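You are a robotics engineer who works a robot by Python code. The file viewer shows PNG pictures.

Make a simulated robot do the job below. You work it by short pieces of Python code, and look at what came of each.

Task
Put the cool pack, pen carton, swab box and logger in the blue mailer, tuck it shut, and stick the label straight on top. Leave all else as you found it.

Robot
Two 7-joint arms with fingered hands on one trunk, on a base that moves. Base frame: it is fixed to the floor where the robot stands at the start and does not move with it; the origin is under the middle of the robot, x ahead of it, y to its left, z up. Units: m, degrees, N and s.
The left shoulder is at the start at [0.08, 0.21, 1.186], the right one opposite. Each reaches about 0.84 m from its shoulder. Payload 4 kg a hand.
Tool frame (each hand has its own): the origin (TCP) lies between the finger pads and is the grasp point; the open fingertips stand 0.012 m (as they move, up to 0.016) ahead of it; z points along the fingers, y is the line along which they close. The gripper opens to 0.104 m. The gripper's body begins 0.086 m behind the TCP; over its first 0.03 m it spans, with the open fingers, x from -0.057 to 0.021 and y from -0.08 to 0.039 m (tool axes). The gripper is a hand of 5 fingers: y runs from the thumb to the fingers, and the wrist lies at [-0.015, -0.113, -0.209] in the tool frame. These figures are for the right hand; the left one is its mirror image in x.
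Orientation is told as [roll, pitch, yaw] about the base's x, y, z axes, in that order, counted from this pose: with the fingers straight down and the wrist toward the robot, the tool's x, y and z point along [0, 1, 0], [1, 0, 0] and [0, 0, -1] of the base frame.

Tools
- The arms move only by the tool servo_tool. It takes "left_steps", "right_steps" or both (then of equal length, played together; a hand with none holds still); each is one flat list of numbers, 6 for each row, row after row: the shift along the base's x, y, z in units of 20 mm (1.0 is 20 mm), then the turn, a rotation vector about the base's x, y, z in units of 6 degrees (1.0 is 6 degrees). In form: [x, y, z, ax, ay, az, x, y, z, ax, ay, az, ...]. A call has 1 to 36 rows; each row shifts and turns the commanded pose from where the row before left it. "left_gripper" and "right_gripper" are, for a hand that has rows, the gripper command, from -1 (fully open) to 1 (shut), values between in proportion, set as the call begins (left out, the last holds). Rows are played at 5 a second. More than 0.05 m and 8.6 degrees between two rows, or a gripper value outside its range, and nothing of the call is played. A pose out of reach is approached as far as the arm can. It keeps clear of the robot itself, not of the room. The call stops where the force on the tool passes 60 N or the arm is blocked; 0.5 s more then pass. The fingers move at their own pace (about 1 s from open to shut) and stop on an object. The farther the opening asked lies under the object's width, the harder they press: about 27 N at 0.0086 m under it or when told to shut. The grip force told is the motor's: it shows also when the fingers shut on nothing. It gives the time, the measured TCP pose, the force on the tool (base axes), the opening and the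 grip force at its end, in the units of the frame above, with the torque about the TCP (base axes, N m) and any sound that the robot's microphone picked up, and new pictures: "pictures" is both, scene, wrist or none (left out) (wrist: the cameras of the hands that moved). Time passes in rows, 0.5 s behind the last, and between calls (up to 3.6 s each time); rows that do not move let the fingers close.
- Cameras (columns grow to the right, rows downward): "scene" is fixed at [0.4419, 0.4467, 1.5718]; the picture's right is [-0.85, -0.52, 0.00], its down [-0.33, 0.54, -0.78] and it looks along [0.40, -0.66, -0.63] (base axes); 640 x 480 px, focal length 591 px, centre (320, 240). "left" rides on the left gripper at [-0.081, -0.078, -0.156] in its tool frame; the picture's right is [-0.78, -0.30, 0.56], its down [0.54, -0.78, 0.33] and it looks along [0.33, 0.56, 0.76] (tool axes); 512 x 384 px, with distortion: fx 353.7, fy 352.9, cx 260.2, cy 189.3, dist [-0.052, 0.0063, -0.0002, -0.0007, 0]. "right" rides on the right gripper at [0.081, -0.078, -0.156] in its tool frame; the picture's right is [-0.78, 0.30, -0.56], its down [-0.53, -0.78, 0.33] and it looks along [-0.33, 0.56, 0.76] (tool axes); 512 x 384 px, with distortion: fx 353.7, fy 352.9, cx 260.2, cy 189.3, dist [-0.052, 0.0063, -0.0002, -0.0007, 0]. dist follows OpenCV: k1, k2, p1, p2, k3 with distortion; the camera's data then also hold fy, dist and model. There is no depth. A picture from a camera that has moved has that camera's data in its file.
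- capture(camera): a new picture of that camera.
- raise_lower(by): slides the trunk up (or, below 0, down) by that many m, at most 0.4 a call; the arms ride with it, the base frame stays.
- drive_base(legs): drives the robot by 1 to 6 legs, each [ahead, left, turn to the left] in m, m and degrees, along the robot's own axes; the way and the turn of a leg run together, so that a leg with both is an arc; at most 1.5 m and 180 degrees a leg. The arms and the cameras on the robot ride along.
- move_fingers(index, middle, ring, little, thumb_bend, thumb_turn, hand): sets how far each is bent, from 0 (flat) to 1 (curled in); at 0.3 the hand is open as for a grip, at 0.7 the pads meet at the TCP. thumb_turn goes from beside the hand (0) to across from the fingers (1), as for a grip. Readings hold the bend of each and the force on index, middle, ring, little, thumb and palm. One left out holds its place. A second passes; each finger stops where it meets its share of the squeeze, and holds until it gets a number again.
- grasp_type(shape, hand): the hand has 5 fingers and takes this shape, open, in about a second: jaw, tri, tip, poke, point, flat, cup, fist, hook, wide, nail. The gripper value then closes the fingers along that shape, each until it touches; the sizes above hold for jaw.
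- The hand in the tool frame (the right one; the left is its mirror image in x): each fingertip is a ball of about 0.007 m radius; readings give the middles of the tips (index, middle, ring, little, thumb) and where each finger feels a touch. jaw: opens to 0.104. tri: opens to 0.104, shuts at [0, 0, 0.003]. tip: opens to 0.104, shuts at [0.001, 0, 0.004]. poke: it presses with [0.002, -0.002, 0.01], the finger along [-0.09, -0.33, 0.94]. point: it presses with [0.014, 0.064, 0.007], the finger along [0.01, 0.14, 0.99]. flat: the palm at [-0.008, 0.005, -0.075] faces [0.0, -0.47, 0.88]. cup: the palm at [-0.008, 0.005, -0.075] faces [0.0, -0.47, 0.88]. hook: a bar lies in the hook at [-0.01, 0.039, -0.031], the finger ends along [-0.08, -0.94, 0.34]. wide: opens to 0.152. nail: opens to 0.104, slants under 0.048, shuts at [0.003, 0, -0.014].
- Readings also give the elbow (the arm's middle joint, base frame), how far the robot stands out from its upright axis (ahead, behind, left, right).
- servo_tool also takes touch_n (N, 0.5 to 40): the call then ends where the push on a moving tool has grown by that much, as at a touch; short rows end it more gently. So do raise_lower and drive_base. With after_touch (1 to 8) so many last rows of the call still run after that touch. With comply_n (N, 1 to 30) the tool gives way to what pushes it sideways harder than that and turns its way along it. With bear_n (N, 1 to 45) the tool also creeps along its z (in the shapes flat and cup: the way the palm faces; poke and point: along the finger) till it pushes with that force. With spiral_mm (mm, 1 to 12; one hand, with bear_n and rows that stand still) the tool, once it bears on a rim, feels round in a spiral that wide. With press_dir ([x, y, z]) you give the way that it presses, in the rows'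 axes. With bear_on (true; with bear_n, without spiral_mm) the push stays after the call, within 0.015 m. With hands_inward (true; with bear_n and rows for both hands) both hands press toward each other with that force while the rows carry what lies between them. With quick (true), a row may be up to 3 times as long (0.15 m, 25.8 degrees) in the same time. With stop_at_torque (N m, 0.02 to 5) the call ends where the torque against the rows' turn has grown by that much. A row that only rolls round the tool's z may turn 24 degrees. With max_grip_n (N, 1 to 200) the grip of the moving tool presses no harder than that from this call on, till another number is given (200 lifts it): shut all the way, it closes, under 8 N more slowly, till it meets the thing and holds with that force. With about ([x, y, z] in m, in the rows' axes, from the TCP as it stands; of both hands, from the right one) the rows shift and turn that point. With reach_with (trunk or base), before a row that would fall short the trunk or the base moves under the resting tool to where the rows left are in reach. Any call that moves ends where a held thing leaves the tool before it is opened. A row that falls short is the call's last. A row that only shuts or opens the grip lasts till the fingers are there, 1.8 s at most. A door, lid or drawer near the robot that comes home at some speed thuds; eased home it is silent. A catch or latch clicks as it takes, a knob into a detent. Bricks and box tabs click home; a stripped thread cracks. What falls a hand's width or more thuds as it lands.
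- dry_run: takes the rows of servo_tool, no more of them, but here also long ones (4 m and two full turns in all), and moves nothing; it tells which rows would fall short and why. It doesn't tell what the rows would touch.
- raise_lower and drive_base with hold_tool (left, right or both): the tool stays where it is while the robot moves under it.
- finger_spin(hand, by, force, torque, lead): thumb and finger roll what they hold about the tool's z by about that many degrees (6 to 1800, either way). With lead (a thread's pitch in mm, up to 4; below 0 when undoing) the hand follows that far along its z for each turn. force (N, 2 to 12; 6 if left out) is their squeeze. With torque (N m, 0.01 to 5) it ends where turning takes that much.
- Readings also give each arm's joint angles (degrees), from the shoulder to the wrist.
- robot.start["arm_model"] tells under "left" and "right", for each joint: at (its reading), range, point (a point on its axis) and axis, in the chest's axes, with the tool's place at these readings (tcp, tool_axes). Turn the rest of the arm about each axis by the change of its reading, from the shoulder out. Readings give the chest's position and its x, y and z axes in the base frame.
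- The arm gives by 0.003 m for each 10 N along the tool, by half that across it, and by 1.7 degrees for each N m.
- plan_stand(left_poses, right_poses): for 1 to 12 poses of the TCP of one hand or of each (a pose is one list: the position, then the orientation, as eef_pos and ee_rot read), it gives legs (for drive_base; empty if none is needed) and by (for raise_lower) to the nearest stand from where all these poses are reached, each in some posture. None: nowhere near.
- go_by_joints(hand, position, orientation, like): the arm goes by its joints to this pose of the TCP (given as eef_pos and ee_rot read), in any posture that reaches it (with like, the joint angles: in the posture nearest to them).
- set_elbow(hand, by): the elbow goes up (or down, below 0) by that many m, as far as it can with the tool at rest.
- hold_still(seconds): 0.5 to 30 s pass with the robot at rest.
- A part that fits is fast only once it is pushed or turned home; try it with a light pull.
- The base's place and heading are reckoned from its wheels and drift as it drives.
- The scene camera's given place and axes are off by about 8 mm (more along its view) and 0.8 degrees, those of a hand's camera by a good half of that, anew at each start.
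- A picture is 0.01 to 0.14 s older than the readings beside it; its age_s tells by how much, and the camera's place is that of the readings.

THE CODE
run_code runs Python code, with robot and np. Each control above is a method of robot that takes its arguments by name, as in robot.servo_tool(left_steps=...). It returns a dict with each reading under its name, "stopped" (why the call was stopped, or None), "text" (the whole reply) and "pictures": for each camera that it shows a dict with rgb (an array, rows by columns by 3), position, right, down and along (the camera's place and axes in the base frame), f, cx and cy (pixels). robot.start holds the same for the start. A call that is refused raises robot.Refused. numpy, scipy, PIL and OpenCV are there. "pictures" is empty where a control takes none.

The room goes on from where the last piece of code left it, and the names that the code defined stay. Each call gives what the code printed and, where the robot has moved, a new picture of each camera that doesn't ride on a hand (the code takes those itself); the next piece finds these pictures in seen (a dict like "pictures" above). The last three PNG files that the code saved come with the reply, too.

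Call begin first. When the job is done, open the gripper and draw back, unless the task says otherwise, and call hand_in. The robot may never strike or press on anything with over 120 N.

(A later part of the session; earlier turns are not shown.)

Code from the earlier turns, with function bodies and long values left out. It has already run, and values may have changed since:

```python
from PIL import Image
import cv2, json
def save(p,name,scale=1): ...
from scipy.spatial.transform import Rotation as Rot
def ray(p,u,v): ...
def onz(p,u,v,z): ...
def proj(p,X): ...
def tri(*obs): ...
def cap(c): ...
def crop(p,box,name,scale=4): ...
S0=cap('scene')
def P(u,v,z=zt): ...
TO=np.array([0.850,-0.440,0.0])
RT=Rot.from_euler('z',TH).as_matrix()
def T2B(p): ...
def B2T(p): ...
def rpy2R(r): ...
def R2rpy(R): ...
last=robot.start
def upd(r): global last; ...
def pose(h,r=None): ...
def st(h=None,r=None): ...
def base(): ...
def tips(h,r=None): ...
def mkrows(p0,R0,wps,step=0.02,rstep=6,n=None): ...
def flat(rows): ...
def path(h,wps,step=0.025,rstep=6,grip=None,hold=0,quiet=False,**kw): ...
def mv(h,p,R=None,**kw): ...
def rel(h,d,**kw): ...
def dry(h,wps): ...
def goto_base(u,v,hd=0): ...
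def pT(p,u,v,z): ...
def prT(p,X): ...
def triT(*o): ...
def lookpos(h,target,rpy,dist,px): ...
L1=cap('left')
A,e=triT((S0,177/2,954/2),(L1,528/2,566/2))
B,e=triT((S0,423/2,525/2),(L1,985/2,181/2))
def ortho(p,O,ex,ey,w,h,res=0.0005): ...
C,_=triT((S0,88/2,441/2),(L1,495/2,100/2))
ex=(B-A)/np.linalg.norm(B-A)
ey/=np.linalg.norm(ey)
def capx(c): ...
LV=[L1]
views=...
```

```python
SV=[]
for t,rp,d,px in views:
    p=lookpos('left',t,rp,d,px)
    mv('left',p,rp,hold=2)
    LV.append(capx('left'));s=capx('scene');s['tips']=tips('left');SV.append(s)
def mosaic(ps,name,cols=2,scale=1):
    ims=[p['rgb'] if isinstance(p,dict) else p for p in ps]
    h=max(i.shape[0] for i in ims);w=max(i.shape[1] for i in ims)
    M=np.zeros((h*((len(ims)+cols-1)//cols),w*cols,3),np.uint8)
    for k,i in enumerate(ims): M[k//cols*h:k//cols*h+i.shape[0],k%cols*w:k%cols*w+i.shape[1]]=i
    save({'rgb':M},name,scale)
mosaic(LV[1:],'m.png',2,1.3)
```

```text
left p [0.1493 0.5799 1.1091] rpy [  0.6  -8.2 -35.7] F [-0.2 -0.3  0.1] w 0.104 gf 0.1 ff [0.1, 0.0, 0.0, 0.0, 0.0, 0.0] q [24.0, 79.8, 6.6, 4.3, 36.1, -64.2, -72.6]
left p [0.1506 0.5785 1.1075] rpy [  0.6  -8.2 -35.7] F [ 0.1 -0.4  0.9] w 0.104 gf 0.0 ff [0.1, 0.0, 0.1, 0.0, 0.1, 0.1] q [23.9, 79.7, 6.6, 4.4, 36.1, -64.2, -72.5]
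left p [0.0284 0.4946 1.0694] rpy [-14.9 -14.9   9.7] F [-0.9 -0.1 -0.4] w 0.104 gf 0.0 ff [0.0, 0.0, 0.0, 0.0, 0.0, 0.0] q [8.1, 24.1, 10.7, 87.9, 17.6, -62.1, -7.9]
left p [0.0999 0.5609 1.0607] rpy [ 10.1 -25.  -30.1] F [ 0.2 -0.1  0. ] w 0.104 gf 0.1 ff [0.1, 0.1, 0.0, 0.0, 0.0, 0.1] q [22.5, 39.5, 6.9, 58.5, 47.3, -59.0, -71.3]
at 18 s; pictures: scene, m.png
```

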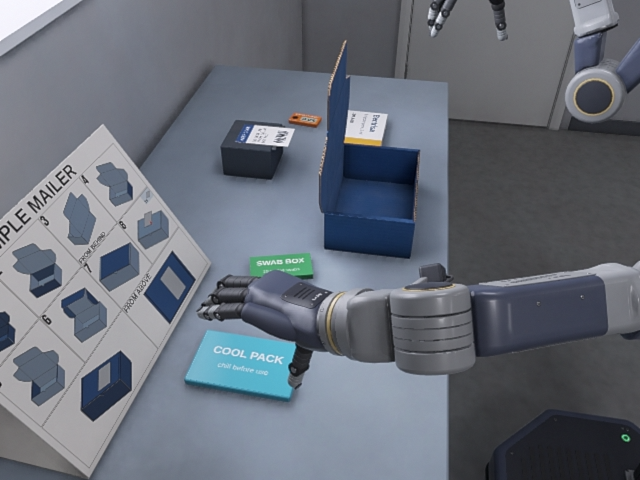

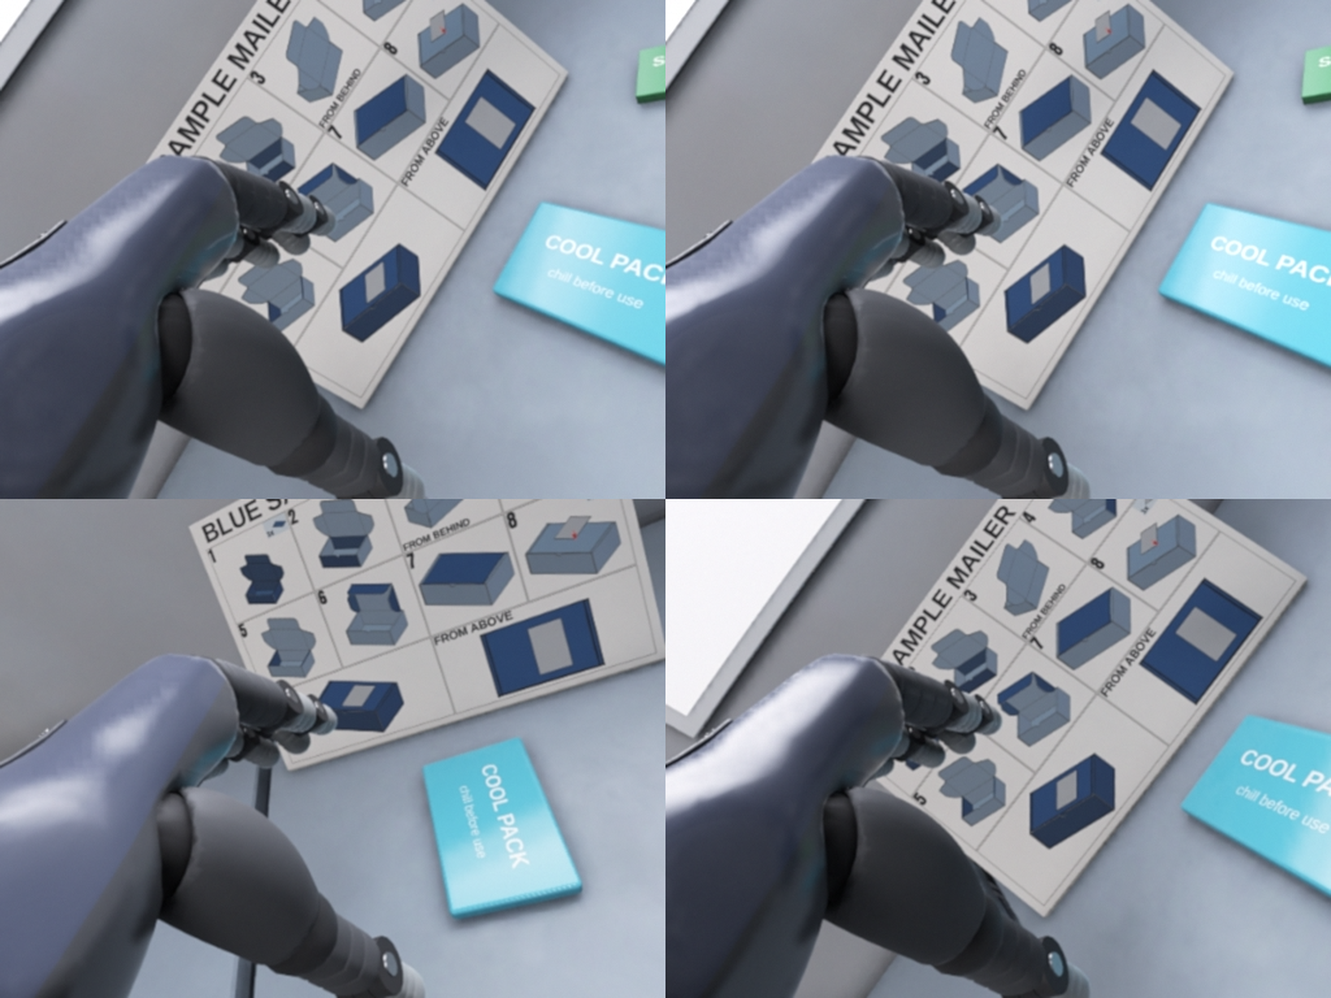

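```python
from scipy.optimize import least_squares
AM=robot.start['arm_model']
def fk(h,q,allp=False):
    m=AM[h];R=np.eye(3);t=np.zeros(3);pts=[]
    for i in range(7):
        a=np.array(m['axis'][i]);a=a/np.linalg.norm(a);p=np.array(m['point'][i])
        pts.append(R@p+t)
        Ri=Rot.from_rotvec(a*np.radians(q[i]-m['at'][i])).as_matrix()
        t=t+R@(p-Ri@p);R=R@Ri
    out=(R@np.array(m['tcp'])+t,R@np.array(m['tool_axes']).T)
    return out+(np.array(pts),) if allp else out
def chest(r=None):
    r=r or last
    return B2T(r['chest position']),RT.T@np.array(r['chest axes']).T
def ik(h,p,R,ch=None,q0=None):
    if np.shape(R)==(3,): R=rpy2R(R)
    cp,cR=chest() if ch is None else (np.array(ch[:3],float),Rot.from_euler('z',ch[3] if len(ch)>3 else 0,degrees=True).as_matrix())
    pl=cR.T@(np.array(p)-cp);Rl=cR.T@R
    rg=np.array(AM[h]['range']);q0=np.clip(np.array(last[h+'_joint angles'] if q0 is None else q0),rg[:,0]+1,rg[:,1]-1)
    def f(q):
        a,b=fk(h,q);return np.r_[(a-pl)*1000,Rot.from_matrix(b@Rl.T).as_rotvec()*200,(q-q0)*0.003]
    s=least_squares(f,q0,bounds=(rg[:,0],rg[:,1]))
    return s.x.round(0),round(float(np.linalg.norm(s.fun[:6])),1)
cp,cR=chest();a,b=fk('left',last['left_joint angles']);print(cp+cR@a,pose('left')[0],cp)
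S=seen['scene']
for z in [0.2,0.3,0.4]: print(z,pT(S,497,455,z),pT(S,550,410,z),pT(S,610,415,z))
for ch in [(-0.47,0.15,1.3),(-0.47,0.25,1.3),(-0.47,0.35,1.3),(-0.47,0.35,1.2),(-0.47,0.25,1.2)]:
    print(ch,ik('left',[0.15,0.435,0.865],[0,0,-90],ch),ik('left',[0,0,0.88],[0,0,0],ch),ik('left',[0,0,1.05],[0,0,0],ch))
```

```text
[0.0964 0.5598 1.0611] [0.0999 0.5609 1.0607] [-0.5802  0.2211  1.3858]
0.2 [-0.3588  0.091   0.2   ] [-0.5096 -0.0699  0.2   ] [-0.6672 -0.0801  0.2   ]
0.3 [-0.3363  0.1554  0.3   ] [-0.4761  0.0063  0.3   ] [-0.6222 -0.0032  0.3   ]
0.4 [-0.3137  0.2199  0.4   ] [-0.4426  0.0824  0.4   ] [-0.5772  0.0737  0.4   ]
(-0.47, 0.15, 1.3) (array([  19.,   68.,    2.,    2.,   33.,  -80., -117.]), 20.2) (array([-41.,  34., -18.,  63., -21., -75.,  59.]), 0.0) (array([ -42.,   47.,  -15.,   77.,  -18., -100.,   48.]), 0.0)
(-0.47, 0.25, 1.3) (array([   9.,   67.,    0.,    2.,   37.,  -77., -110.]), 5.8) (array([-51.,  53., -24.,  32., -16., -69.,  72.]), 0.0) (array([-50.,  62., -20.,  50., -15., -92.,  59.]), 0.0)
(-0.47, 0.35, 1.3) (array([  -1.,   67.,   -0.,    2.,   40.,  -72., -102.]), 1.7) (array([-62.,  69., -18.,   2., -22., -51.,  82.]), 35.4) (array([-62.,  85., -36.,   2.,   1., -70.,  70.]), 10.0)
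(-0.47, 0.35, 1.2) (array([  1.,  63.,  -8.,  28.,  44., -89., -87.]), 0.0) (array([-62.,  78., -27.,   2.,  -9., -63.,  75.]), 16.2) (array([-62.,  94., -32.,   2.,  -1., -77.,  65.]), 10.7)
(-0.47, 0.25, 1.2) (array([ 10.,  65.,  -7.,  24.,  43., -94., -96.]), 0.0) (array([-50.,  56., -20.,  46., -16., -83.,  64.]), 0.0) (array([ -50.,   73.,  -20.,   49.,  -12., -101.,   55.]), 0.0)
at 18 s; pictures: none, as the robot has not moved
```

```python
mv('left',[-0.08,0.48,1.15],[0,-10,-20])
print(ik('right',[-0.25,-0.2,1.2],[0,-20,0]))
mv('right',[-0.25,-0.2,1.2],[0,-20,0])
r=upd(robot.drive_base(legs=[goto_base(-0.45,0.26,0)]));print(base(),r['stopped']);st()
```

```text
left p [-0.0815  0.4776  1.1492] rpy [  0.1  -9.9 -19.7] F [-0.3 -0.5 -0.3] w 0.104 gf 0.0 ff [0.0, 0.0, 0.0, 0.0, 0.0, 0.1] q [18.9, 25.5, 3.0, 110.6, 27.9, -96.6, -28.2]
(array([  46.,   23.,   28.,  125.,   49., -115.,  -40.]), 0.0)
right p [-0.252  -0.1985  1.2011] rpy [ -0.1 -20.1  -0. ] F [0.4 0.8 0.2] w 0.1037 gf 0.0 ff [0.0, 0.1, 0.0, 0.0, 0.1, 0.1] q [47.1, 22.8, 28.1, 126.0, 50.2, -115.7, -39.7]
(array([-0.4558,  0.2616]), np.float64(0.0)) None
left p [0.0469 0.519  1.1473] rpy [  0.   -9.9 -19.4] F [0.3 1.  0. ] w 0.104 gf 0.1 ff [0.0, 0.0, 0.0, 0.0, 0.1, 0.1] q [18.8, 25.4, 3.0, 110.5, 27.9, -96.5, -28.2]
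right p [-0.1191 -0.1568  1.2013] rpy [ -0.2 -19.9   0.3] F [0.2 0.2 0. ] w 0.1037 gf 0.0 ff [0.0, 0.0, 0.1, 0.0, 0.1, 0.1] q [47.2, 22.8, 28.1, 126.0, 50.2, -115.7, -39.7]
at 25 s; pictures: scene
```

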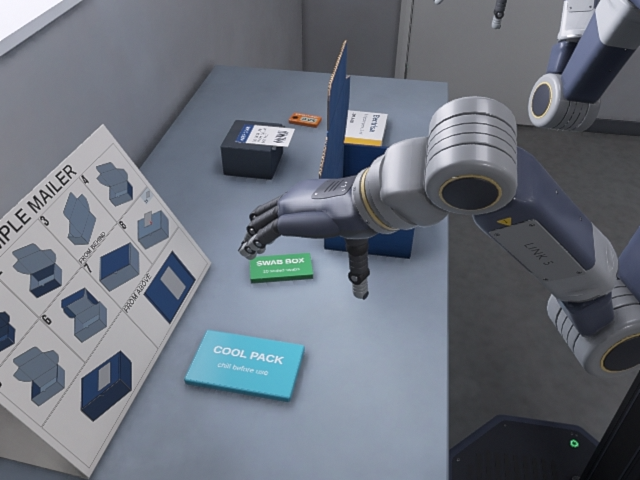

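```python
r=upd(robot.raise_lower(by=-0.12));st()
views=[([0.2,0.42,0.87],[0,0,-60],0.40,(370,130)),([0.15,0.33,0.87],[0,10,-80],0.42,(370,130)),([0.15,0.33,0.87],[-20,-5,-20],0.40,(380,170)),([0.05,0.1,0.9],[0,-10,-60],0.42,(350,110)),([0.0,0.0,0.92],[-20,-10,-30],0.40,(360,130))]
for t,rp,d,px in views:
    p=lookpos('left',t,rp,d,px);print(p,ik('left',p,rp))
```

```text
left p [0.0467 0.5202 1.0292] rpy [  0.  -10.  -19.4] F [ 0.5 -0.9 -0.3] w 0.104 gf 0.1 ff [0.1, 0.0, 0.1, 0.1, 0.1, 0.1] q [18.8, 25.6, 3.1, 110.4, 27.9, -96.6, -28.2]
right p [-0.1209 -0.1565  1.082 ] rpy [ -0.1 -20.    0.2] F [ 0.3 -0.6 -0.4] w 0.1037 gf 0.1 ff [0.0, 0.0, 0.0, 0.0, 0.0, 0.0] q [47.3, 23.0, 28.0, 126.1, 50.3, -115.8, -39.6]
[0.1977 0.5881 1.0449] (array([ 22.,  75.,   2.,  27.,  35., -96., -77.]), 0.0)
[0.2096 0.4648 1.086 ] (array([  7.,  88.,  -2.,  12.,  29., -98., -82.]), 0.0)
[0.0774 0.4951 1.0211] (array([  17.,   36.,    7.,   90.,   38., -101.,  -22.]), 0.0)
[0.0113 0.3206 1.0384] (array([   3.,   30.,   -7.,  106.,   42., -101.,  -35.]), 0.0)
[-0.0859  0.1972  1.0274] (array([-14.,  13., -19., 123.,  17., -86.,  16.]), 0.0)
at 27 s; pictures: scene
```

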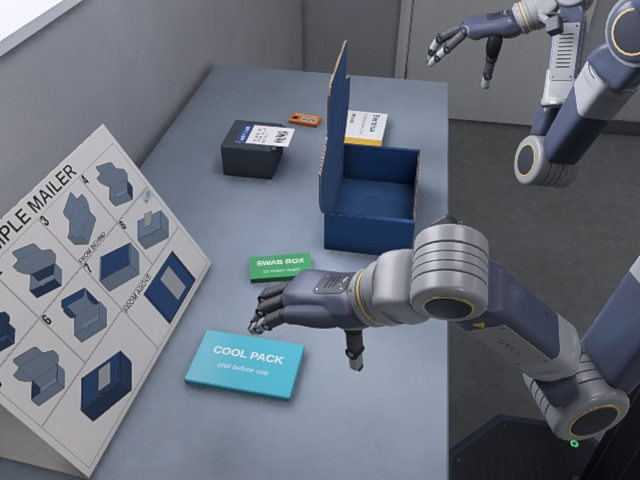

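```python
LV2=[]
for t,rp,d,px in views:
    p=lookpos('left',t,rp,d,px)
    mv('left',p,rp,hold=2)
    LV2.append(capx('left'));s=capx('scene');s['tips']=tips('left');SV.append(s)
mosaic(LV2[:4],'m.png',2,1.5);save(LV2[4],'left.png',2)
```

```text
left p [0.1969 0.588  1.0445] rpy [  0.    0.1 -60.1] F [ 0.8 -0.2  0.5] w 0.104 gf 0.2 ff [0.0, 0.0, 0.0, 0.0, 0.1, 0.0] q [23.7, 74.5, -3.1, 28.9, 40.0, -96.0, -75.9]
left p [0.2093 0.4647 1.0856] rpy [ -0.1   9.8 -80. ] F [-0.6 -0.6  0. ] w 0.104 gf 0.1 ff [0.1, 0.0, 0.1, 0.1, 0.0, 0.1] q [8.0, 86.8, -9.2, 15.8, 36.9, -98.9, -80.5]
left p [0.0789 0.4945 1.0213] rpy [-20.   -4.9 -20.2] F [-0.8  0.2  1. ] w 0.104 gf 0.1 ff [0.0, 0.0, 0.0, 0.0, 0.1, 0.0] q [15.1, 35.9, 10.2, 90.6, 36.4, -102.1, -23.2]
left p [0.009  0.3196 1.0357] rpy [ -0.1  -9.9 -59.9] F [ 0.3 -0.4 -1. ] w 0.104 gf 0.0 ff [0.0, 0.1, 0.1, 0.0, 0.1, 0.1] q [0.2, 28.9, -3.6, 107.2, 40.4, -101.5, -35.6]
left p [-0.0855  0.1966  1.0298] rpy [-19.6 -10.1 -30. ] F [-0.3  0.6  0.1] w 0.104 gf 0.0 ff [0.1, 0.0, 0.0, 0.1, 0.1, 0.0] q [-20.9, 13.1, -12.2, 123.5, 15.3, -86.6, 15.1]
at 39 s; pictures: scene, m.png, left.png
```

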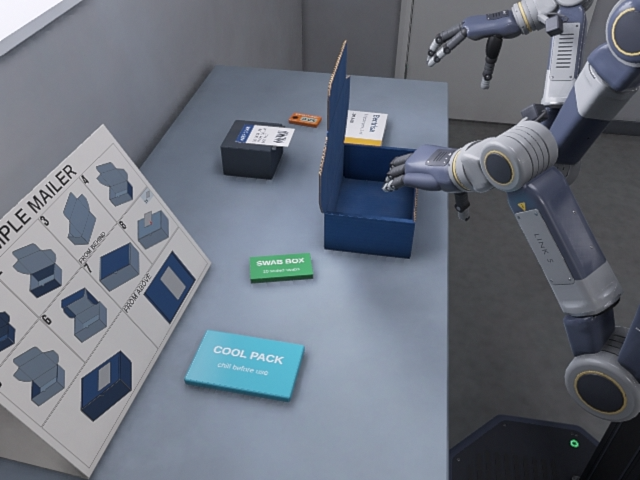

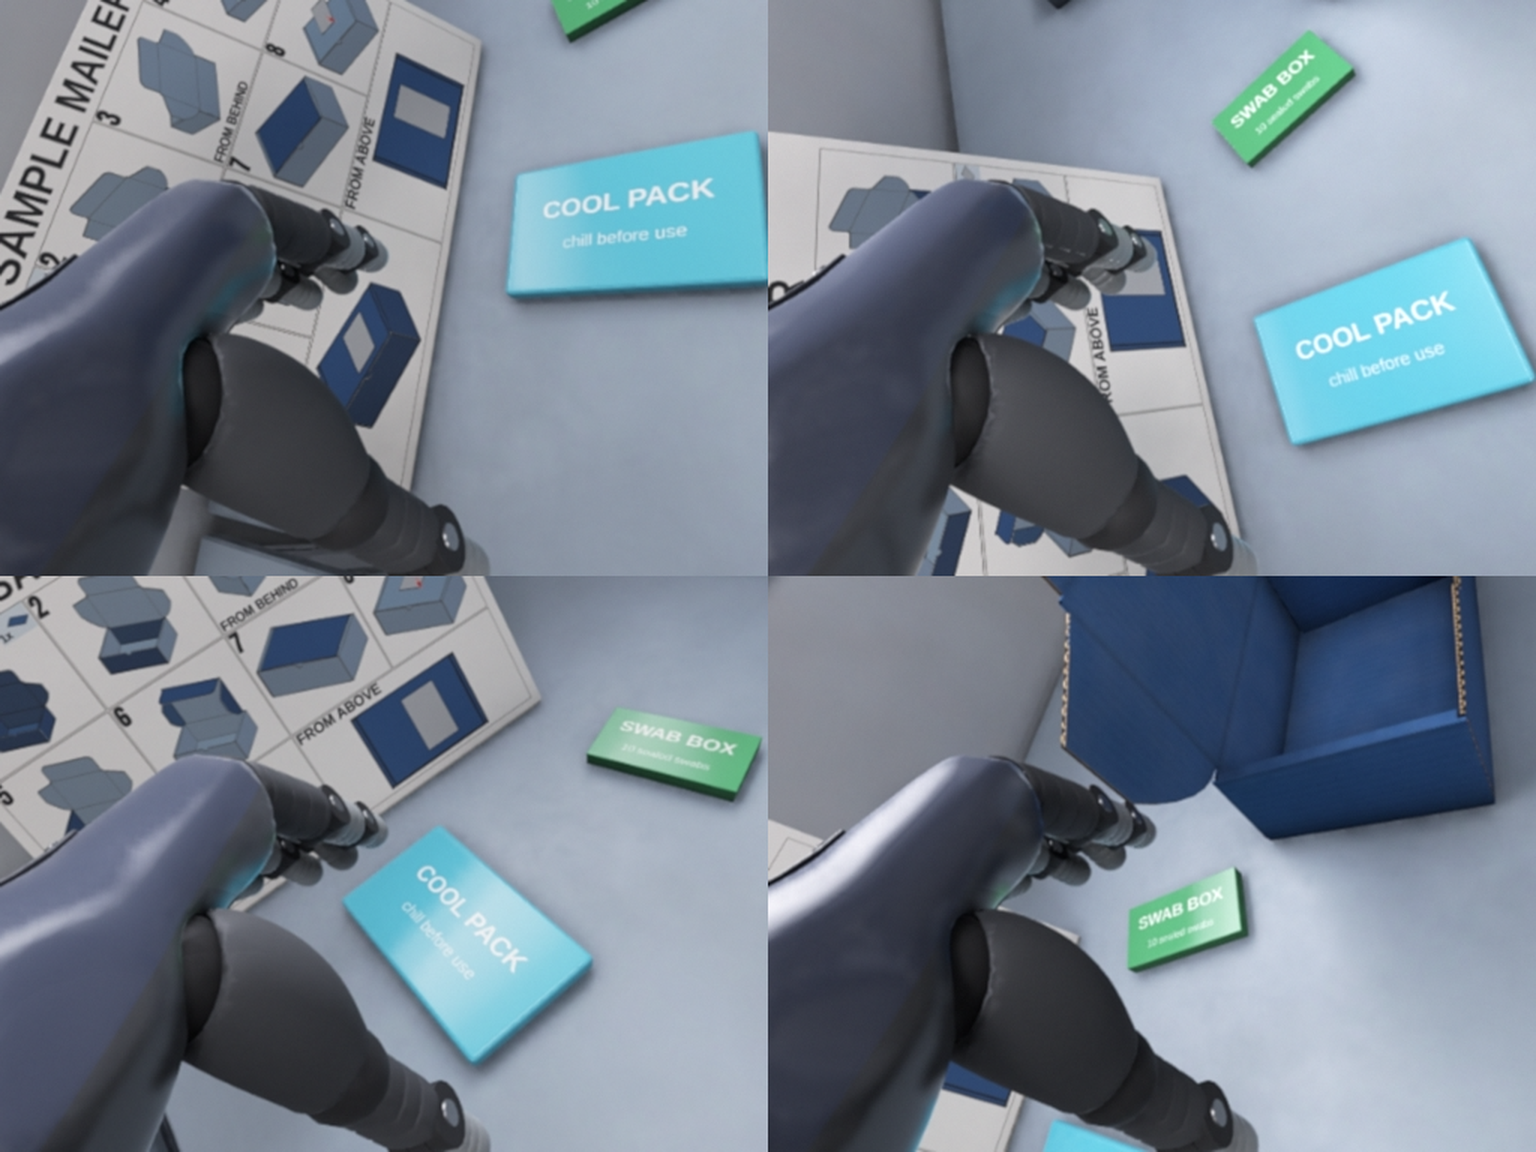

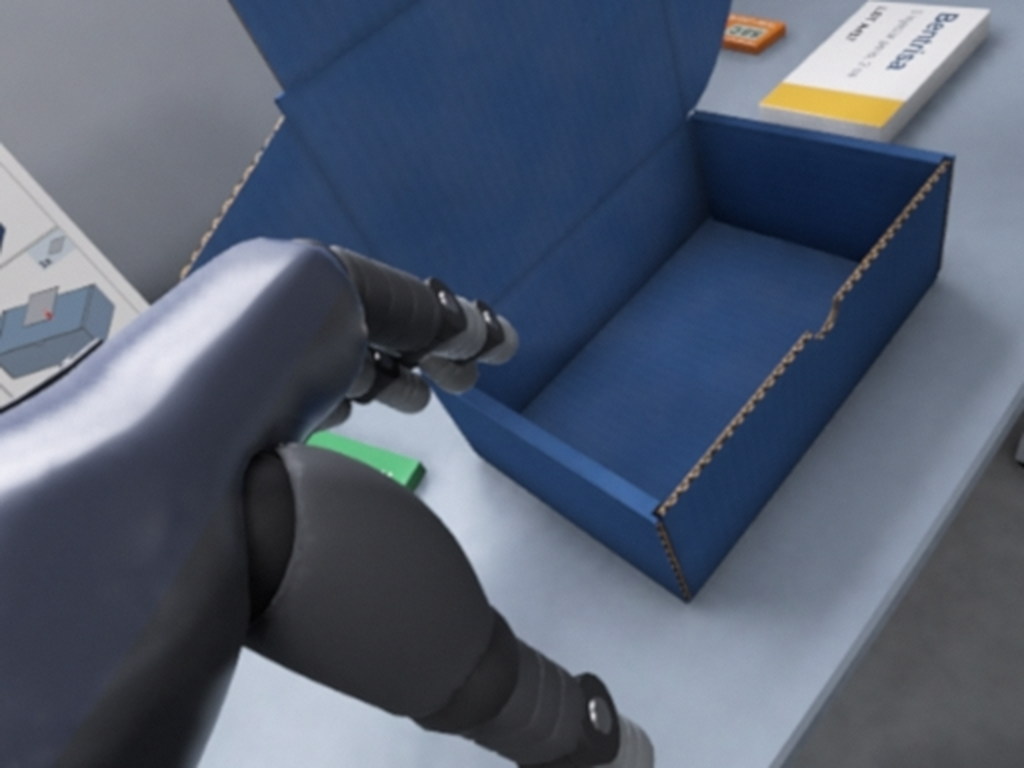

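```python
HM={}
m=np.ones((384,512),np.uint8);cv2.fillPoly(m,[np.array([[0,195],[45,165],[120,113],[165,115],[235,140],[264,165],[245,200],[205,215],[235,260],[265,305],[312,335],[335,384],[0,384]])],0);HM['left']=m;HM['right']=m[:,::-1].copy()
HM['right']=np.roll(HM['right'],8,1)
S0['cam']='scene'
def orthog(p,O,ex,ey,w,h,res):
    xs=np.arange(0,w,res);ys=np.arange(0,h,res)
    X=np.array(O)+xs[None,:,None]*np.array(ex)+ys[:,None,None]*np.array(ey)
    uv=prT(p,X).astype(np.float32)
    g=cv2.remap(p['rgb'][...,0].astype(np.float32),uv[...,0],uv[...,1],cv2.INTER_CUBIC)
    mk=HM.get(p['cam'],np.ones(p['rgb'].shape[:2],np.uint8))
    mm=cv2.remap(mk,uv[...,0],uv[...,1],cv2.INTER_NEAREST)
    return cv2.GaussianBlur(g,(0,0),1.0),mm
def tracks(ps,ref,O,ex,ey,w,h,res=0.0008,hw=20,sr=28,nmax=60):
    O,ex,ey=map(np.array,(O,ex,ey))
    os_=[orthog(p,O,ex,ey,w,h,res) for p in ps];g0,m0=os_[ref]
    me=cv2.erode(m0,np.ones((2*hw+3,2*hw+3),np.uint8),borderValue=0,borderType=cv2.BORDER_CONSTANT)
    fs=cv2.goodFeaturesToTrack(g0,nmax,0.05,20,mask=me,blockSize=11);out=[]
    for x,y in fs[:,0].astype(int):
        T=g0[y-hw:y+hw+1,x-hw:x+hw+1];ob=[]
        for p,(g,mm) in zip(ps,os_):
            x0=max(0,x-hw-sr);y0=max(0,y-hw-sr);W=g[y0:y+hw+sr+1,x0:x+hw+sr+1]
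            c=cv2.matchTemplate(W,T,cv2.TM_CCOEFF_NORMED);_,mx,_,(i,j)=cv2.minMaxLoc(c)
            if mx<0.85 or i in(0,c.shape[1]-1) or j in(0,c.shape[0]-1): continue
            if mm[y0+j:y0+j+2*hw+1,x0+i:x0+i+2*hw+1].min()==0: continue
            dx=0.5*(c[j,i-1]-c[j,i+1])/(c[j,i-1]-2*mx+c[j,i+1]);dy=0.5*(c[j-1,i]-c[j+1,i])/(c[j-1,i]-2*mx+c[j+1,i])
            uv=prT(p,O+(x0+i+hw+dx)*res*ex+(y0+j+hw+dy)*res*ey);ob.append((p,uv[0],uv[1]))
        if len(ob)>=3: out.append(ob)
    return out
for p in LV: p['stand']=1
for p in LV2: p['stand']=2
allv=LV+LV2[:4]+[S0]
Ab=triT((LV[1],567/1.3,74/1.3),(LV[4],(1306-666)/1.3,(581-499)/1.3),(LV2[2],542/1.5,(701-576)/1.5));print(Ab)
TR=tracks(allv,0,A-ey*0.33-ex*0.01+[0,0,-0.005],ex,ey,0.46,0.34)
TR+=tracks(allv,6,[0.25,0.36,0.868],[-1,0,0],[0,1,0],0.2,0.15,nmax=15)
TR+=tracks(allv,6,[0.23,0.15,0.868],[-1,0,0],[0,1,0],0.17,0.12,nmax=6)
print(len(TR),sum(map(len,TR)),[sum(any(o[0] is p for o in t) for t in TR) for p in allv])
COR={'left':np.zeros(6),'right':np.zeros(6),'scene':np.zeros(6)}
def corr(p,c=None,so=None):
    c=COR[p['cam']] if c is None else c
    M=np.array([p['right'],p['down'],p['along']]).T
    pos=np.array(p['position'])+M@c[:3];M=M@Rot.from_rotvec(c[3:]).as_matrix()
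    if so is not None:
        Rz=Rot.from_euler('z',so[2]).as_matrix();pos=TO+Rz@(pos-TO)+[so[0],so[1],0];M=Rz@M
    q=dict(p);q.update(position=pos,right=M[:,0],down=M[:,1],along=M[:,2]);return q
def ba(TR,cams,stands):
    ims={id(o[0]):o[0] for t in TR for o in t}
    def unpack(x):
        C=dict(COR);SO={}
        for i,c in enumerate(cams): C[c]=x[6*i:6*i+6]
        for i,s in enumerate(stands): SO[s]=x[6*len(cams)+3*i:6*len(cams)+3*i+3]
        return C,SO
    rays={(k,j):None for k in range(len(TR)) for j in range(len(TR[k]))}
    def f(x):
        C,SO=unpack(x);Q={k:corr(p,C[p['cam']],SO.get(p.get('stand'))) for k,p in ims.items()};res=[]
        for t in TR:
            ob=[(Q[id(p)],u,v) for p,u,v in t];X,_=tri(*ob)
            for p,u,v in ob: res+=list(proj(p,X)-[u,v])
        for c in cams: res+=list(C[c][:3]/(0.008 if c=='scene' else 0.004))+list(C[c][3:]/(0.014 if c=='scene' else 0.008))
        for s in stands: res+=list(SO[s]/0.01)
        return np.array(res)
    x0=np.r_[np.concatenate([COR[c] for c in cams]),np.zeros(3*len(stands))]
    r0=f(x0);s=least_squares(f,x0,loss='soft_l1',f_scale=0.7,x_scale=0.005,diff_step=None,max_nfev=25)
    print('median px',np.median(abs(r0)),np.median(abs(s.fun)),np.sqrt(np.mean(s.fun**2)))
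    return unpack(s.x)
C,SO=ba(TR,['left','scene'],[1]);print(C,SO)
```

```text
(array([0.2787, 0.2287, 0.8496]), [0.0006, 0.0017, 0.002])
64 388 [57, 50, 50, 41, 53, 39, 12, 31, 2, 53]
median px 1.5645007494546235 0.2845769895650534 0.549531746059143
{'left': array([ 0.0021, -0.0016,  0.0034,  0.0006, -0.0183, -0.0049]), 'right': array([0., 0., 0., 0., 0., 0.]), 'scene': array([-0.0024,  0.0016, -0.0028, -0.0116, -0.0104, -0.0188])} {1: array([-0.0021,  0.001 , -0.0016])}
at 39 s; pictures: none, as the robot has not moved
```

```python
COR.update(C)
def capc(c): return corr(capx(c))
Sc=corr(S0);Lc=[corr(p) for p in LV2]
def t_(n,*o):
    X,e=triT(*o);print(n,X,e);return X
t_('FL top',(Sc,829/2,443/2),(Lc[4],655/2,517/2))
t_('FL bot',(Sc,821/2,515/2),(Lc[4],689/2,601/2),(Lc[3],(1494-768)/1.5,(802-576)/1.5))
t_('BL bot',(Sc,649/2,496/2),(Lc[3],(1273-768)/1.5,(838-576)/1.5))
t_('FR top',(Sc,839/2,300/2),(Lc[4],954/2,157/2))
t_('BR top',(Sc,688/2,288/2),(Lc[4],694/2,112/2))
t_('inner BR bottom',(Sc,200+573/4,20+627/4),(Lc[4],712/2,218/2),(Lc[3],(1300-768)/1.5,(633-576)/1.5))
t_('wing L tip',(Sc,200+480/4,20+615/4),(Lc[3],(1061-768)/1.5,(745-576)/1.5))
t_('cool far right',(Sc,414/2,661/2),(Lc[0],516/1.5,173/1.5),(Lc[1],(1254-768)/1.5,317/1.5),(Lc[2],440/1.5,(824-576)/1.5))
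t_('cool near right',(Sc,609/2,689/2),(Lc[0],757/1.5,130/1.5),(Lc[1],(1468-768)/1.5,236/1.5),(Lc[2],594/1.5,(960-576)/1.5))
t_('cool far left',(Sc,370/2,760/2),(Lc[0],507/1.5,294/1.5),(Lc[1],(1293-768)/1.5,446/1.5),(Lc[2],342/1.5,(901-576)/1.5))
t_('cool near left',(Sc,581/2,795/2),(Lc[1],(1536-768)/1.5,378/1.5),(Lc[2],473/1.5,(1062-576)/1.5))
t_('swab far right',(Sc,499/2,513/2),(Lc[1],(1214-768)/1.5,122/1.5),(Lc[2],618/1.5,(708-576)/1.5),(Lc[3],(1129-768)/1.5,(906-576)/1.5))
t_('swab near right',(Sc,622/2,506/2),(Lc[1],(1311-768)/1.5,30/1.5),(Lc[3],(1235-768)/1.5,(867-576)/1.5))
t_('swab far left',(Sc,500/2,557/2),(Lc[1],(1250-768)/1.5,165/1.5),(Lc[2],587/1.5,(755-576)/1.5))
t_('swab near left',(Sc,627/2,547/2),(Lc[1],(1353-768)/1.5,71/1.5),(Lc[3],(1240-768)/1.5,(930-576)/1.5))
t_('pen FL',(Sc,763/2,283/2),(Lc[4],884/2,127/2))
t_('pen FR',(Sc,776/2,227/2),(Lc[4],990/2,9/2))
mv('left',[-0.03,0.33,0.90],[0,0,-20])
r=rel('left',[0,0,-0.06],step=0.004,touch_n=2);print(tips('left'));print(r['text'])
```

```text
FL top [-0.0663  0.1484  0.9382] [0.0013, 0.0013]
FL bot [-0.0677  0.1488  0.8548] [0.0012, 0.0008, 0.001]
BL bot [0.0923 0.1472 0.849 ] [0.0021, 0.0021]
FR top [-0.061  -0.1062  0.9305] [0.0013, 0.0013]
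BR top [ 0.0966 -0.0954  0.9339] [0.0003, 0.0003]
inner BR bottom [ 0.0946 -0.0924  0.8516] [0.0023, 0.0024, 0.0006]
wing L tip [0.0913 0.2126 1.0584] [0.001, 0.001]
cool far right [0.239  0.3907 0.8616] [0.0017, 0.0014, 0.0004, 0.0006]
cool near right [0.0807 0.3939 0.8637] [0.0007, 0.0004, 0.0007, 0.001]
cool far left [0.2394 0.4896 0.862 ] [0.0012, 0.0006, 0.0008, 0.0005]
cool near left [0.0818 0.4911 0.8628] [0.0015, 0.0004, 0.0011]
swab far right [0.2197 0.2094 0.8606] [0.0015, 0.0023, 0.0006, 0.0015]
swab near right [0.1135 0.179  0.8612] [0.0013, 0.0011, 0.0006]
swab far left [0.2011 0.2692 0.8648] [0.0018, 0.0012, 0.0011]
swab near left [0.0985 0.2336 0.8613] [0.0023, 0.0023, 0.0007]
pen FL [ 0.023  -0.1983  0.8806] [0.0081, 0.0081]
pen FR [ 0.0256 -0.3696  0.8694] [0.0016, 0.0016]
left p [-0.0295  0.3315  0.8988] rpy [ -0.5   0.3 -19.9] F [ 0.4  0.  -0.7] w 0.104 gf 0.2 ff [0.0, 0.1, 0.0, 0.0, 0.1, 0.0] q [-12.3, 2.5, -7.2, 112.1, 1.0, -77.7, -0.2]
left p [-0.0293  0.332   0.8619] rpy [ -0.5   0.  -20.1] F [0.1 0.2 0.7] w 0.104 gf 0.0 ff [0.0, 0.1, 0.0, 0.0, 0.0, 0.0] q [-12.0, -0.9, -7.0, 107.6, 1.0, -69.6, -1.0]
STOPPED stopped in row 11 (left hand): the force on the tool changed by as much as was asked; the commanded pose now lies on the row's line, as far along as the tool got
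[[ 0.0226  0.3063  0.8599]
 [ 0.0305  0.3221  0.8576]
 [ 0.0367  0.3374  0.8615]
 [ 0.0387  0.3527  0.8812]
 [-0.0849  0.3523  0.8594]]
time_s: 43.3
left_eef_pos: [0.6995, -0.1426, 0.8619]
left_ee_rot: [-0.5, 0.0, 1.7]
left_contact_force: [0.0, 0.2, 0.7]
left_wrist_torque: [0.02, -0.02, 0.04]
left_grip_width: 0.104
left_grip_force: 0.0
left_shape: jaw
left_bend: [0.3, 0.3, 0.3, 0.3, 0.3, 0.97]
left_finger forces: [0.0, 0.1, 0.0, 0.0, 0.0, 0.0]
left_fingertips: [[-0.0063, 0.0576, 0.0021], [0.0113, 0.0596, 0.0042], [0.0277, 0.0601, 0.0002], [0.0426, 0.0568, -0.0197], [0.0, -0.0592, 0.0025]]
left_joint angles: [-12.0, -0.9, -7.0, 107.6, 1.0, -69.6, -1.0]
left_elbow: [0.3041, -0.1438, 0.9669]
right_eef_pos: [0.796, -0.6315, 1.0796]
right_ee_rot: [-0.1, -20.0, 22.0]
right_contact_force: [-0.3, 0.4, 0.5]
right_wrist_torque: [0.0, -0.02, 0.0]
right_grip_width: 0.1037
right_grip_force: 0.0
right_shape: jaw
right_bend: [0.3, 0.3, 0.3, 0.3, 0.3, 0.97]
right_finger forces: [0.1, 0.0, 0.0, 0.0, 0.0, 0.1]
right_fingertips: [[0.0062, 0.0576, 0.0026], [-0.0111, 0.0591, 0.0042], [-0.0273, 0.0586, 0.0003], [-0.0431, 0.0572, -0.0189], [0.0001, -0.0589, 0.0017]]
right_joint angles: [47.2, 22.8, 27.9, 126.0, 50.1, -115.6, -39.6]
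right_elbow: [0.5768, -0.5643, 0.9813]
left joints allow a turn about the tool's z of: [210.0, -90.0]
trunk travel left (down, up): [-0.641, 0.199]
robot x, y, heading: [0.3296, -0.3665, 21.8]
stands out: [0.504, 0.27, 0.286, 0.484]
chest position: [0.3337, -0.3667, 1.2648]
chest axes: [[0.9276, 0.3735, -0.0017], [-0.3735, 0.9276, 0.0008], [0.0019, -0.0001, 1.0]]
stopped in row 11 (left hand): the force on the tool changed by as much as was asked; the commanded pose now lies on the row's line, as far along as the tool got
at 43 s; pictures: scene
```

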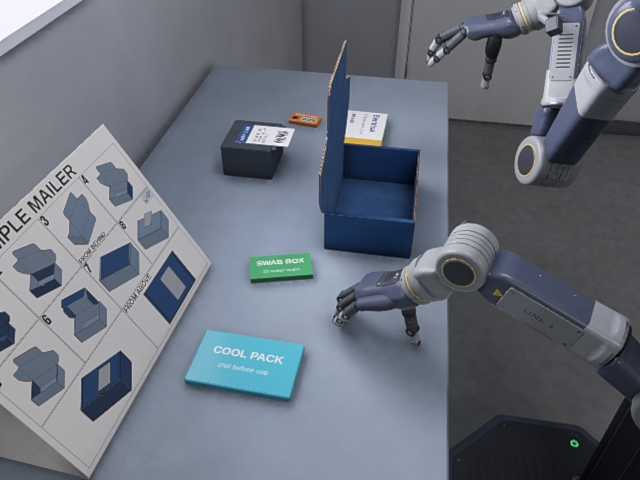

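```python
r=rel('left',[0,0,-0.008],step=0.001,touch_n=5);print(tips('left'))
s=capc('scene')
def overlay(p,pts,name,box=None,scale=4,lines=()):
    im=p['rgb'];box=box or (0,0,im.shape[1],im.shape[0])
    I=np.array(Image.fromarray(im).crop(box).resize((int((box[2]-box[0])*scale),int((box[3]-box[1])*scale)),Image.BICUBIC))
    def px(X):
        uv=prT(p,X);return (int(round((uv[0]+0.5-box[0])*scale)),int(round((uv[1]+0.5-box[1])*scale)))
    for X in pts: cv2.circle(I,px(X),3,(255,0,0),-1)
    for L in lines:
        for a,b in zip(L[:-1],L[1:]):
            a=np.array(a,float);b=np.array(b,float)
            for t in np.arange(0,1,0.125): cv2.line(I,px(a+(b-a)*t),px(a+(b-a)*(t+0.125)),(255,255,0),1)
    if name: Image.fromarray(I).save(name)
    return I
overlay(s,tips('left'),'o.png',(310,240,470,370),6)
rel('left',[0,0,0.06])
r=upd(robot.grasp_type(shape='wide',hand='left'));print(r['left_fingertips'],r['left_grip_width'],r['left_bend'])
for g in [-0.8,-0.6,-0.4,-0.2]:
    r=upd(robot.servo_tool(left_steps=[0]*12,left_gripper=g));print(g,r['left_fingertips'],r['left_grip_width'],r['left_bend'])
```

```text
left p [-0.0296  0.333   0.8604] rpy [ -0.4  -0.7 -20. ] F [-0.3  0.6  0.7] w 0.104 gf 0.1 ff [0.0, 1.4, 0.0, 0.1, 0.0, 0.1] q [-12.0, -1.5, -7.0, 107.7, 0.9, -68.5, -1.0]
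STOPPED stopped in row 5 (left hand): the force on the tool changed by as much as was asked; the commanded pose now lies on the row's line, as far along as the tool got
[[ 0.0224  0.3073  0.859 ]
 [ 0.0304  0.3232  0.8568]
 [ 0.0364  0.3385  0.8607]
 [ 0.0382  0.3538  0.8805]
 [-0.0852  0.3532  0.8572]]
left p [-0.0326  0.3332  0.9221] rpy [ -0.2   0.  -20.1] F [-0.1 -0.8  0. ] w 0.104 gf 0.0 ff [0.0, 0.0, 0.1, 0.0, 0.0, 0.1] q [-12.4, 4.8, -7.5, 115.2, 0.8, -82.9, 0.2]
[[-0.0064, 0.0823, -0.013], [0.0117, 0.0795, -0.0108], [0.0284, 0.0815, -0.0153], [0.0456, 0.0753, -0.0348], [0.0006, -0.083, -0.0144]] 0.1492 [0.15, 0.18, 0.15, 0.02, 0.0, 1.0]
-0.8 [[-0.0062, 0.0759, -0.0077], [0.0108, 0.0754, -0.0069], [0.0276, 0.076, -0.0113], [0.0441, 0.0715, -0.0314], [-0.0004, -0.0764, -0.0082]] 0.1376 [0.21, 0.21, 0.19, 0.09, 0.0, 1.0]
-0.6 [[-0.0059, 0.0671, -0.0018], [0.0108, 0.068, -0.0008], [0.0266, 0.0692, -0.0045], [0.0432, 0.0655, -0.0254], [-0.0015, -0.0682, -0.0035]] 0.1224 [0.25, 0.25, 0.24, 0.18, 0.0, 1.0]
-0.4 [[-0.0052, 0.0594, 0.0024], [0.0109, 0.0589, 0.0032], [0.0266, 0.0606, -0.0005], [0.043, 0.0572, -0.0204], [0.0, -0.0597, 0.0015]] 0.0982 [0.3, 0.29, 0.29, 0.3, 0.35, 0.97]
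-0.2 [[-0.0061, 0.0531, 0.0053], [0.0107, 0.0536, 0.0043], [0.0274, 0.0536, 0.0004], [0.0426, 0.0511, -0.0162], [0.0002, -0.0479, 0.0037]] 0.0921 [0.34, 0.34, 0.34, 0.36, 0.35, 0.98]
at 52 s; pictures: scene, o.png
```

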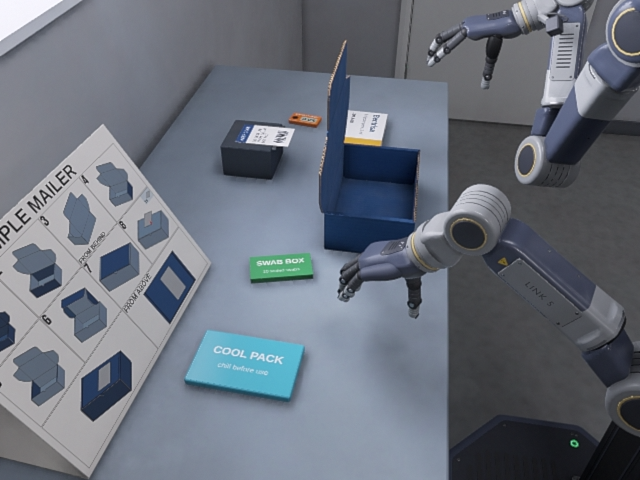

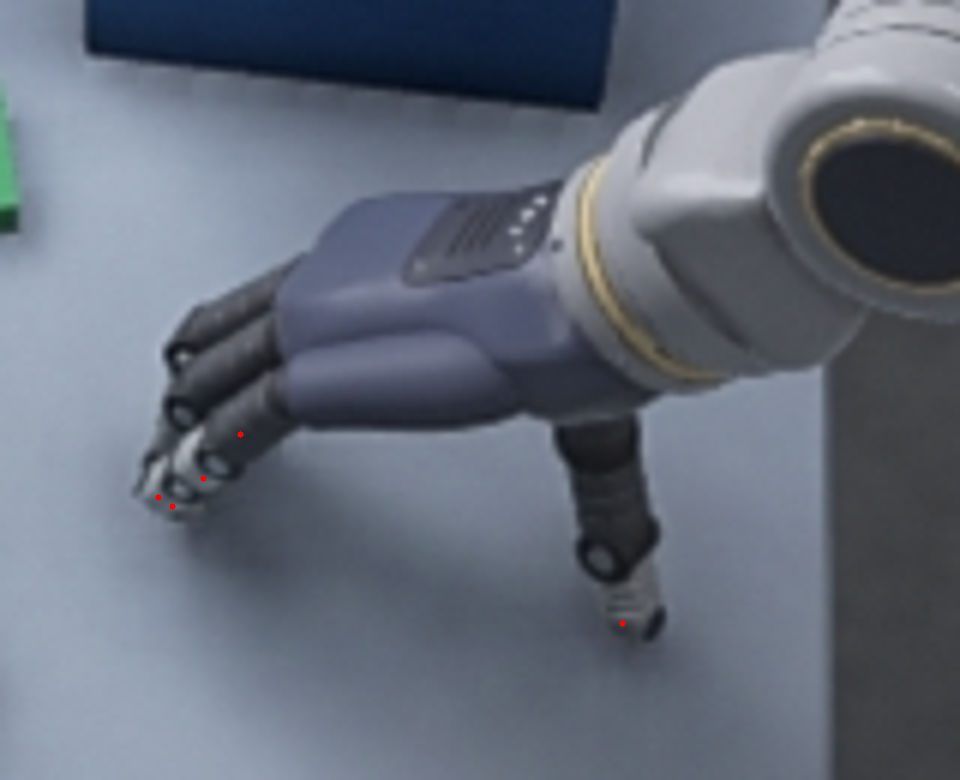

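```python
ZT=0.850
print(ik('left',[0.157,0.441,0.862],[0,0,-90.8]))
r=path('left',[([0.05,0.42,0.96],[0,0,-50]),([0.157,0.475,0.91],[0,0,-90.8])],grip=-0.2,hold=2)
print(tips('left'))
r=rel('left',[0,0,-0.045],step=0.003,touch_n=3);print(tips('left'))
```

```text
(array([   7.,   63.,    8.,   16.,   29.,  -87., -105.]), 0.0)
left p [0.1594 0.4737 0.91  ] rpy [ -0.1   0.  -90.5] F [-0.5  0.3  0.3] w 0.0916 gf 0.0 ff [0.0, 0.0, 0.0, 0.0, 0.1, 0.0] q [12.6, 63.4, -3.5, 24.2, 39.4, -95.1, -101.0]
[[0.153  0.4204 0.9056]
 [0.1694 0.4215 0.9055]
 [0.1863 0.4198 0.9096]
 [0.2005 0.4232 0.9247]
 [0.1601 0.5276 0.9072]]
left p [0.1611 0.4732 0.8768] rpy [ -0.1  -0.1 -90.5] F [-0.2 -0.2  1.2] w 0.0912 gf 0.0 ff [0.0, 0.8, 0.0, 0.0, 0.1, 0.0] q [12.3, 64.5, -3.3, 15.7, 39.2, -89.2, -105.6]
STOPPED stopped in row 14 (left hand): the force on the tool changed by as much as was asked; the commanded pose now lies on the row's line, as far along as the tool got
[[0.1547 0.42   0.8725]
 [0.1711 0.421  0.8724]
 [0.188  0.4194 0.8764]
 [0.2021 0.4228 0.8916]
 [0.1617 0.5271 0.8739]]
at 59 s; pictures: scene
```

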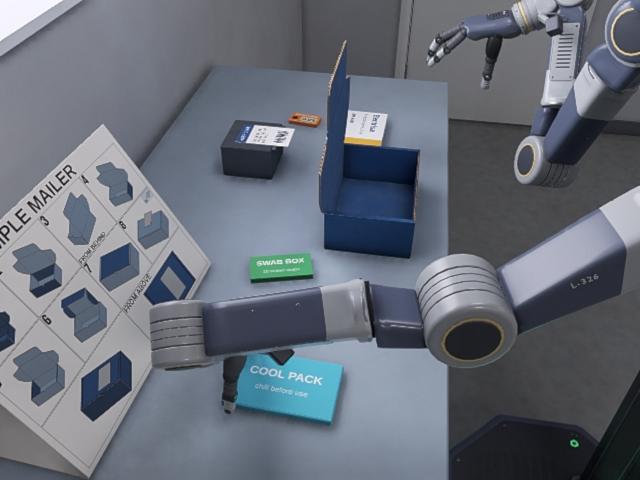

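```python
La=capc('left');Sa=capc('scene')
rel('left',[0,0,0.05],hold=2)
Lb=capc('left');Sb=capc('scene')
mosaic([La,Lb],'m.png',2,1.5)
crop(Sb,(160,300,400,460),'o.png',5)
```

```text
left p [0.1584 0.4739 0.9238] rpy [ -0.1   0.  -90.5] F [-0.6  1.   0.4] w 0.0919 gf 0.0 ff [0.0, 0.0, 0.1, 0.0, 0.0, 0.0] q [12.6, 63.4, -3.0, 26.8, 39.2, -97.2, -99.4]
at 60 s; pictures: scene, m.png, o.png
```

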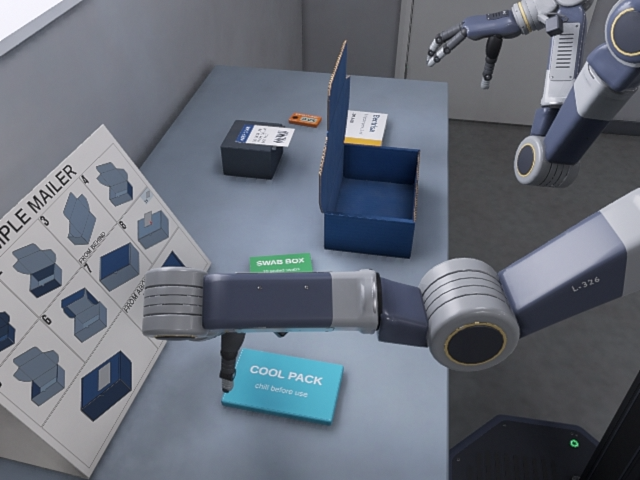

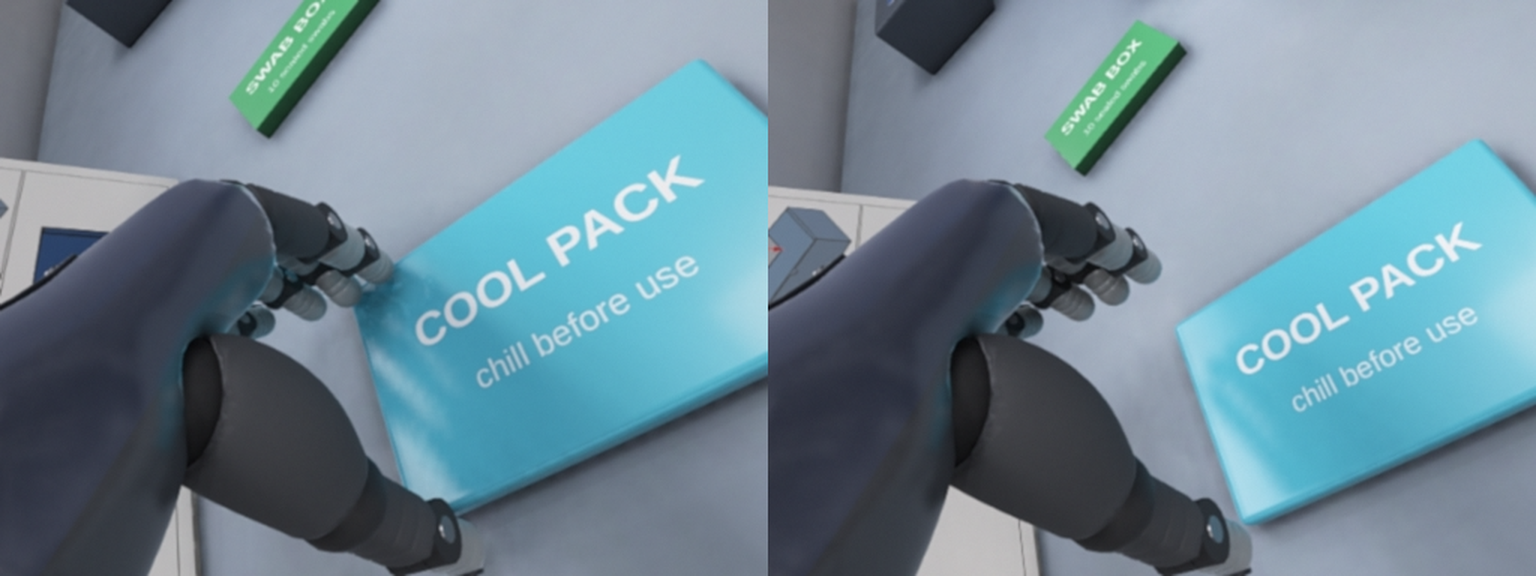

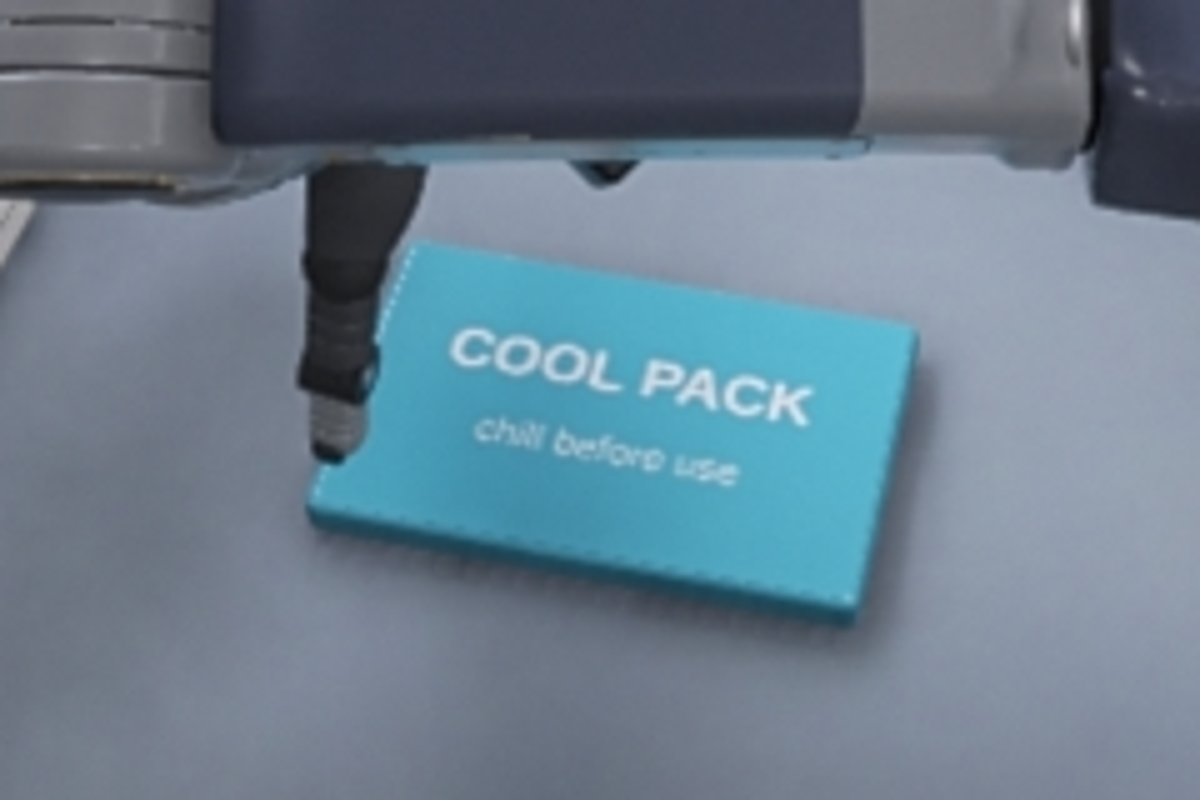

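```python
def sc(x,y,box,s): return box[0]+x/s-0.5,box[1]+y/s-0.5
bx=(160,300)
for n,a,b in [('far right',(415,241),(1176,326)),('near right',(918,326),(1479,138)),('far left',(306,510),(1245,520))]:
    t_(n,(Sb,*sc(*a,bx,5)),(Lb,*sc(b[0]-768,b[1],(0,0),1.5)));print('   ',pT(Sb,*sc(*a,bx,5),0.864),pT(Lb,*sc(b[0]-768,b[1],(0,0),1.5),0.864))
print(pT(Sb,*sc(860,607,bx,5),0.864))
```

```text
far right [0.1715 0.4198 0.866 ] [0.0004, 0.0004]
    [0.1724 0.4178 0.864 ] [0.172  0.4189 0.864 ]
near right [0.0161 0.4216 0.8636] [0.0011, 0.0011]
    [0.0157 0.4206 0.864 ] [0.0168 0.4231 0.864 ]
far left [0.177  0.5129 0.8571] [0.0002, 0.0002]
    [0.175  0.5173 0.864 ] [0.1736 0.5141 0.864 ]
[0.0165 0.5186 0.864 ]
at 60 s; pictures: none, as the robot has not moved
```

```python
mv('left',[0.092,0.469,0.90],[0,0,-90.8],grip=-0.7,hold=3)
mv('left',[0.092,0.469,0.864],[0,0,-90.8],step=0.006,touch_n=4,hold=1)
print(tips('left'))
La=capc('left');save(La,'left.png',2)
```

```text
left p [0.0921 0.4691 0.9003] rpy [ -0.1   0.1 -90.9] F [-1.4  0.5  0. ] w 0.1292 gf 0.1 ff [0.0, 0.0, 0.0, 0.1, 0.0, 0.2] q [14.3, 45.9, -2.8, 53.5, 39.4, -105.2, -94.9]
left p [0.0931 0.4691 0.8657] rpy [ -0.2   0.1 -90.9] F [-0.7 -0.4  0. ] w 0.1292 gf 0.1 ff [0.0, 0.0, 0.0, 0.0, 0.0, 0.0] q [14.3, 44.6, -3.2, 48.9, 38.9, -100.5, -98.4]
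[[0.0854 0.3985 0.8713]
 [0.1029 0.3982 0.8694]
 [0.1184 0.3973 0.8724]
 [0.1348 0.4001 0.8917]
 [0.0945 0.5407 0.8721]]
at 64 s; pictures: scene, left.png
```

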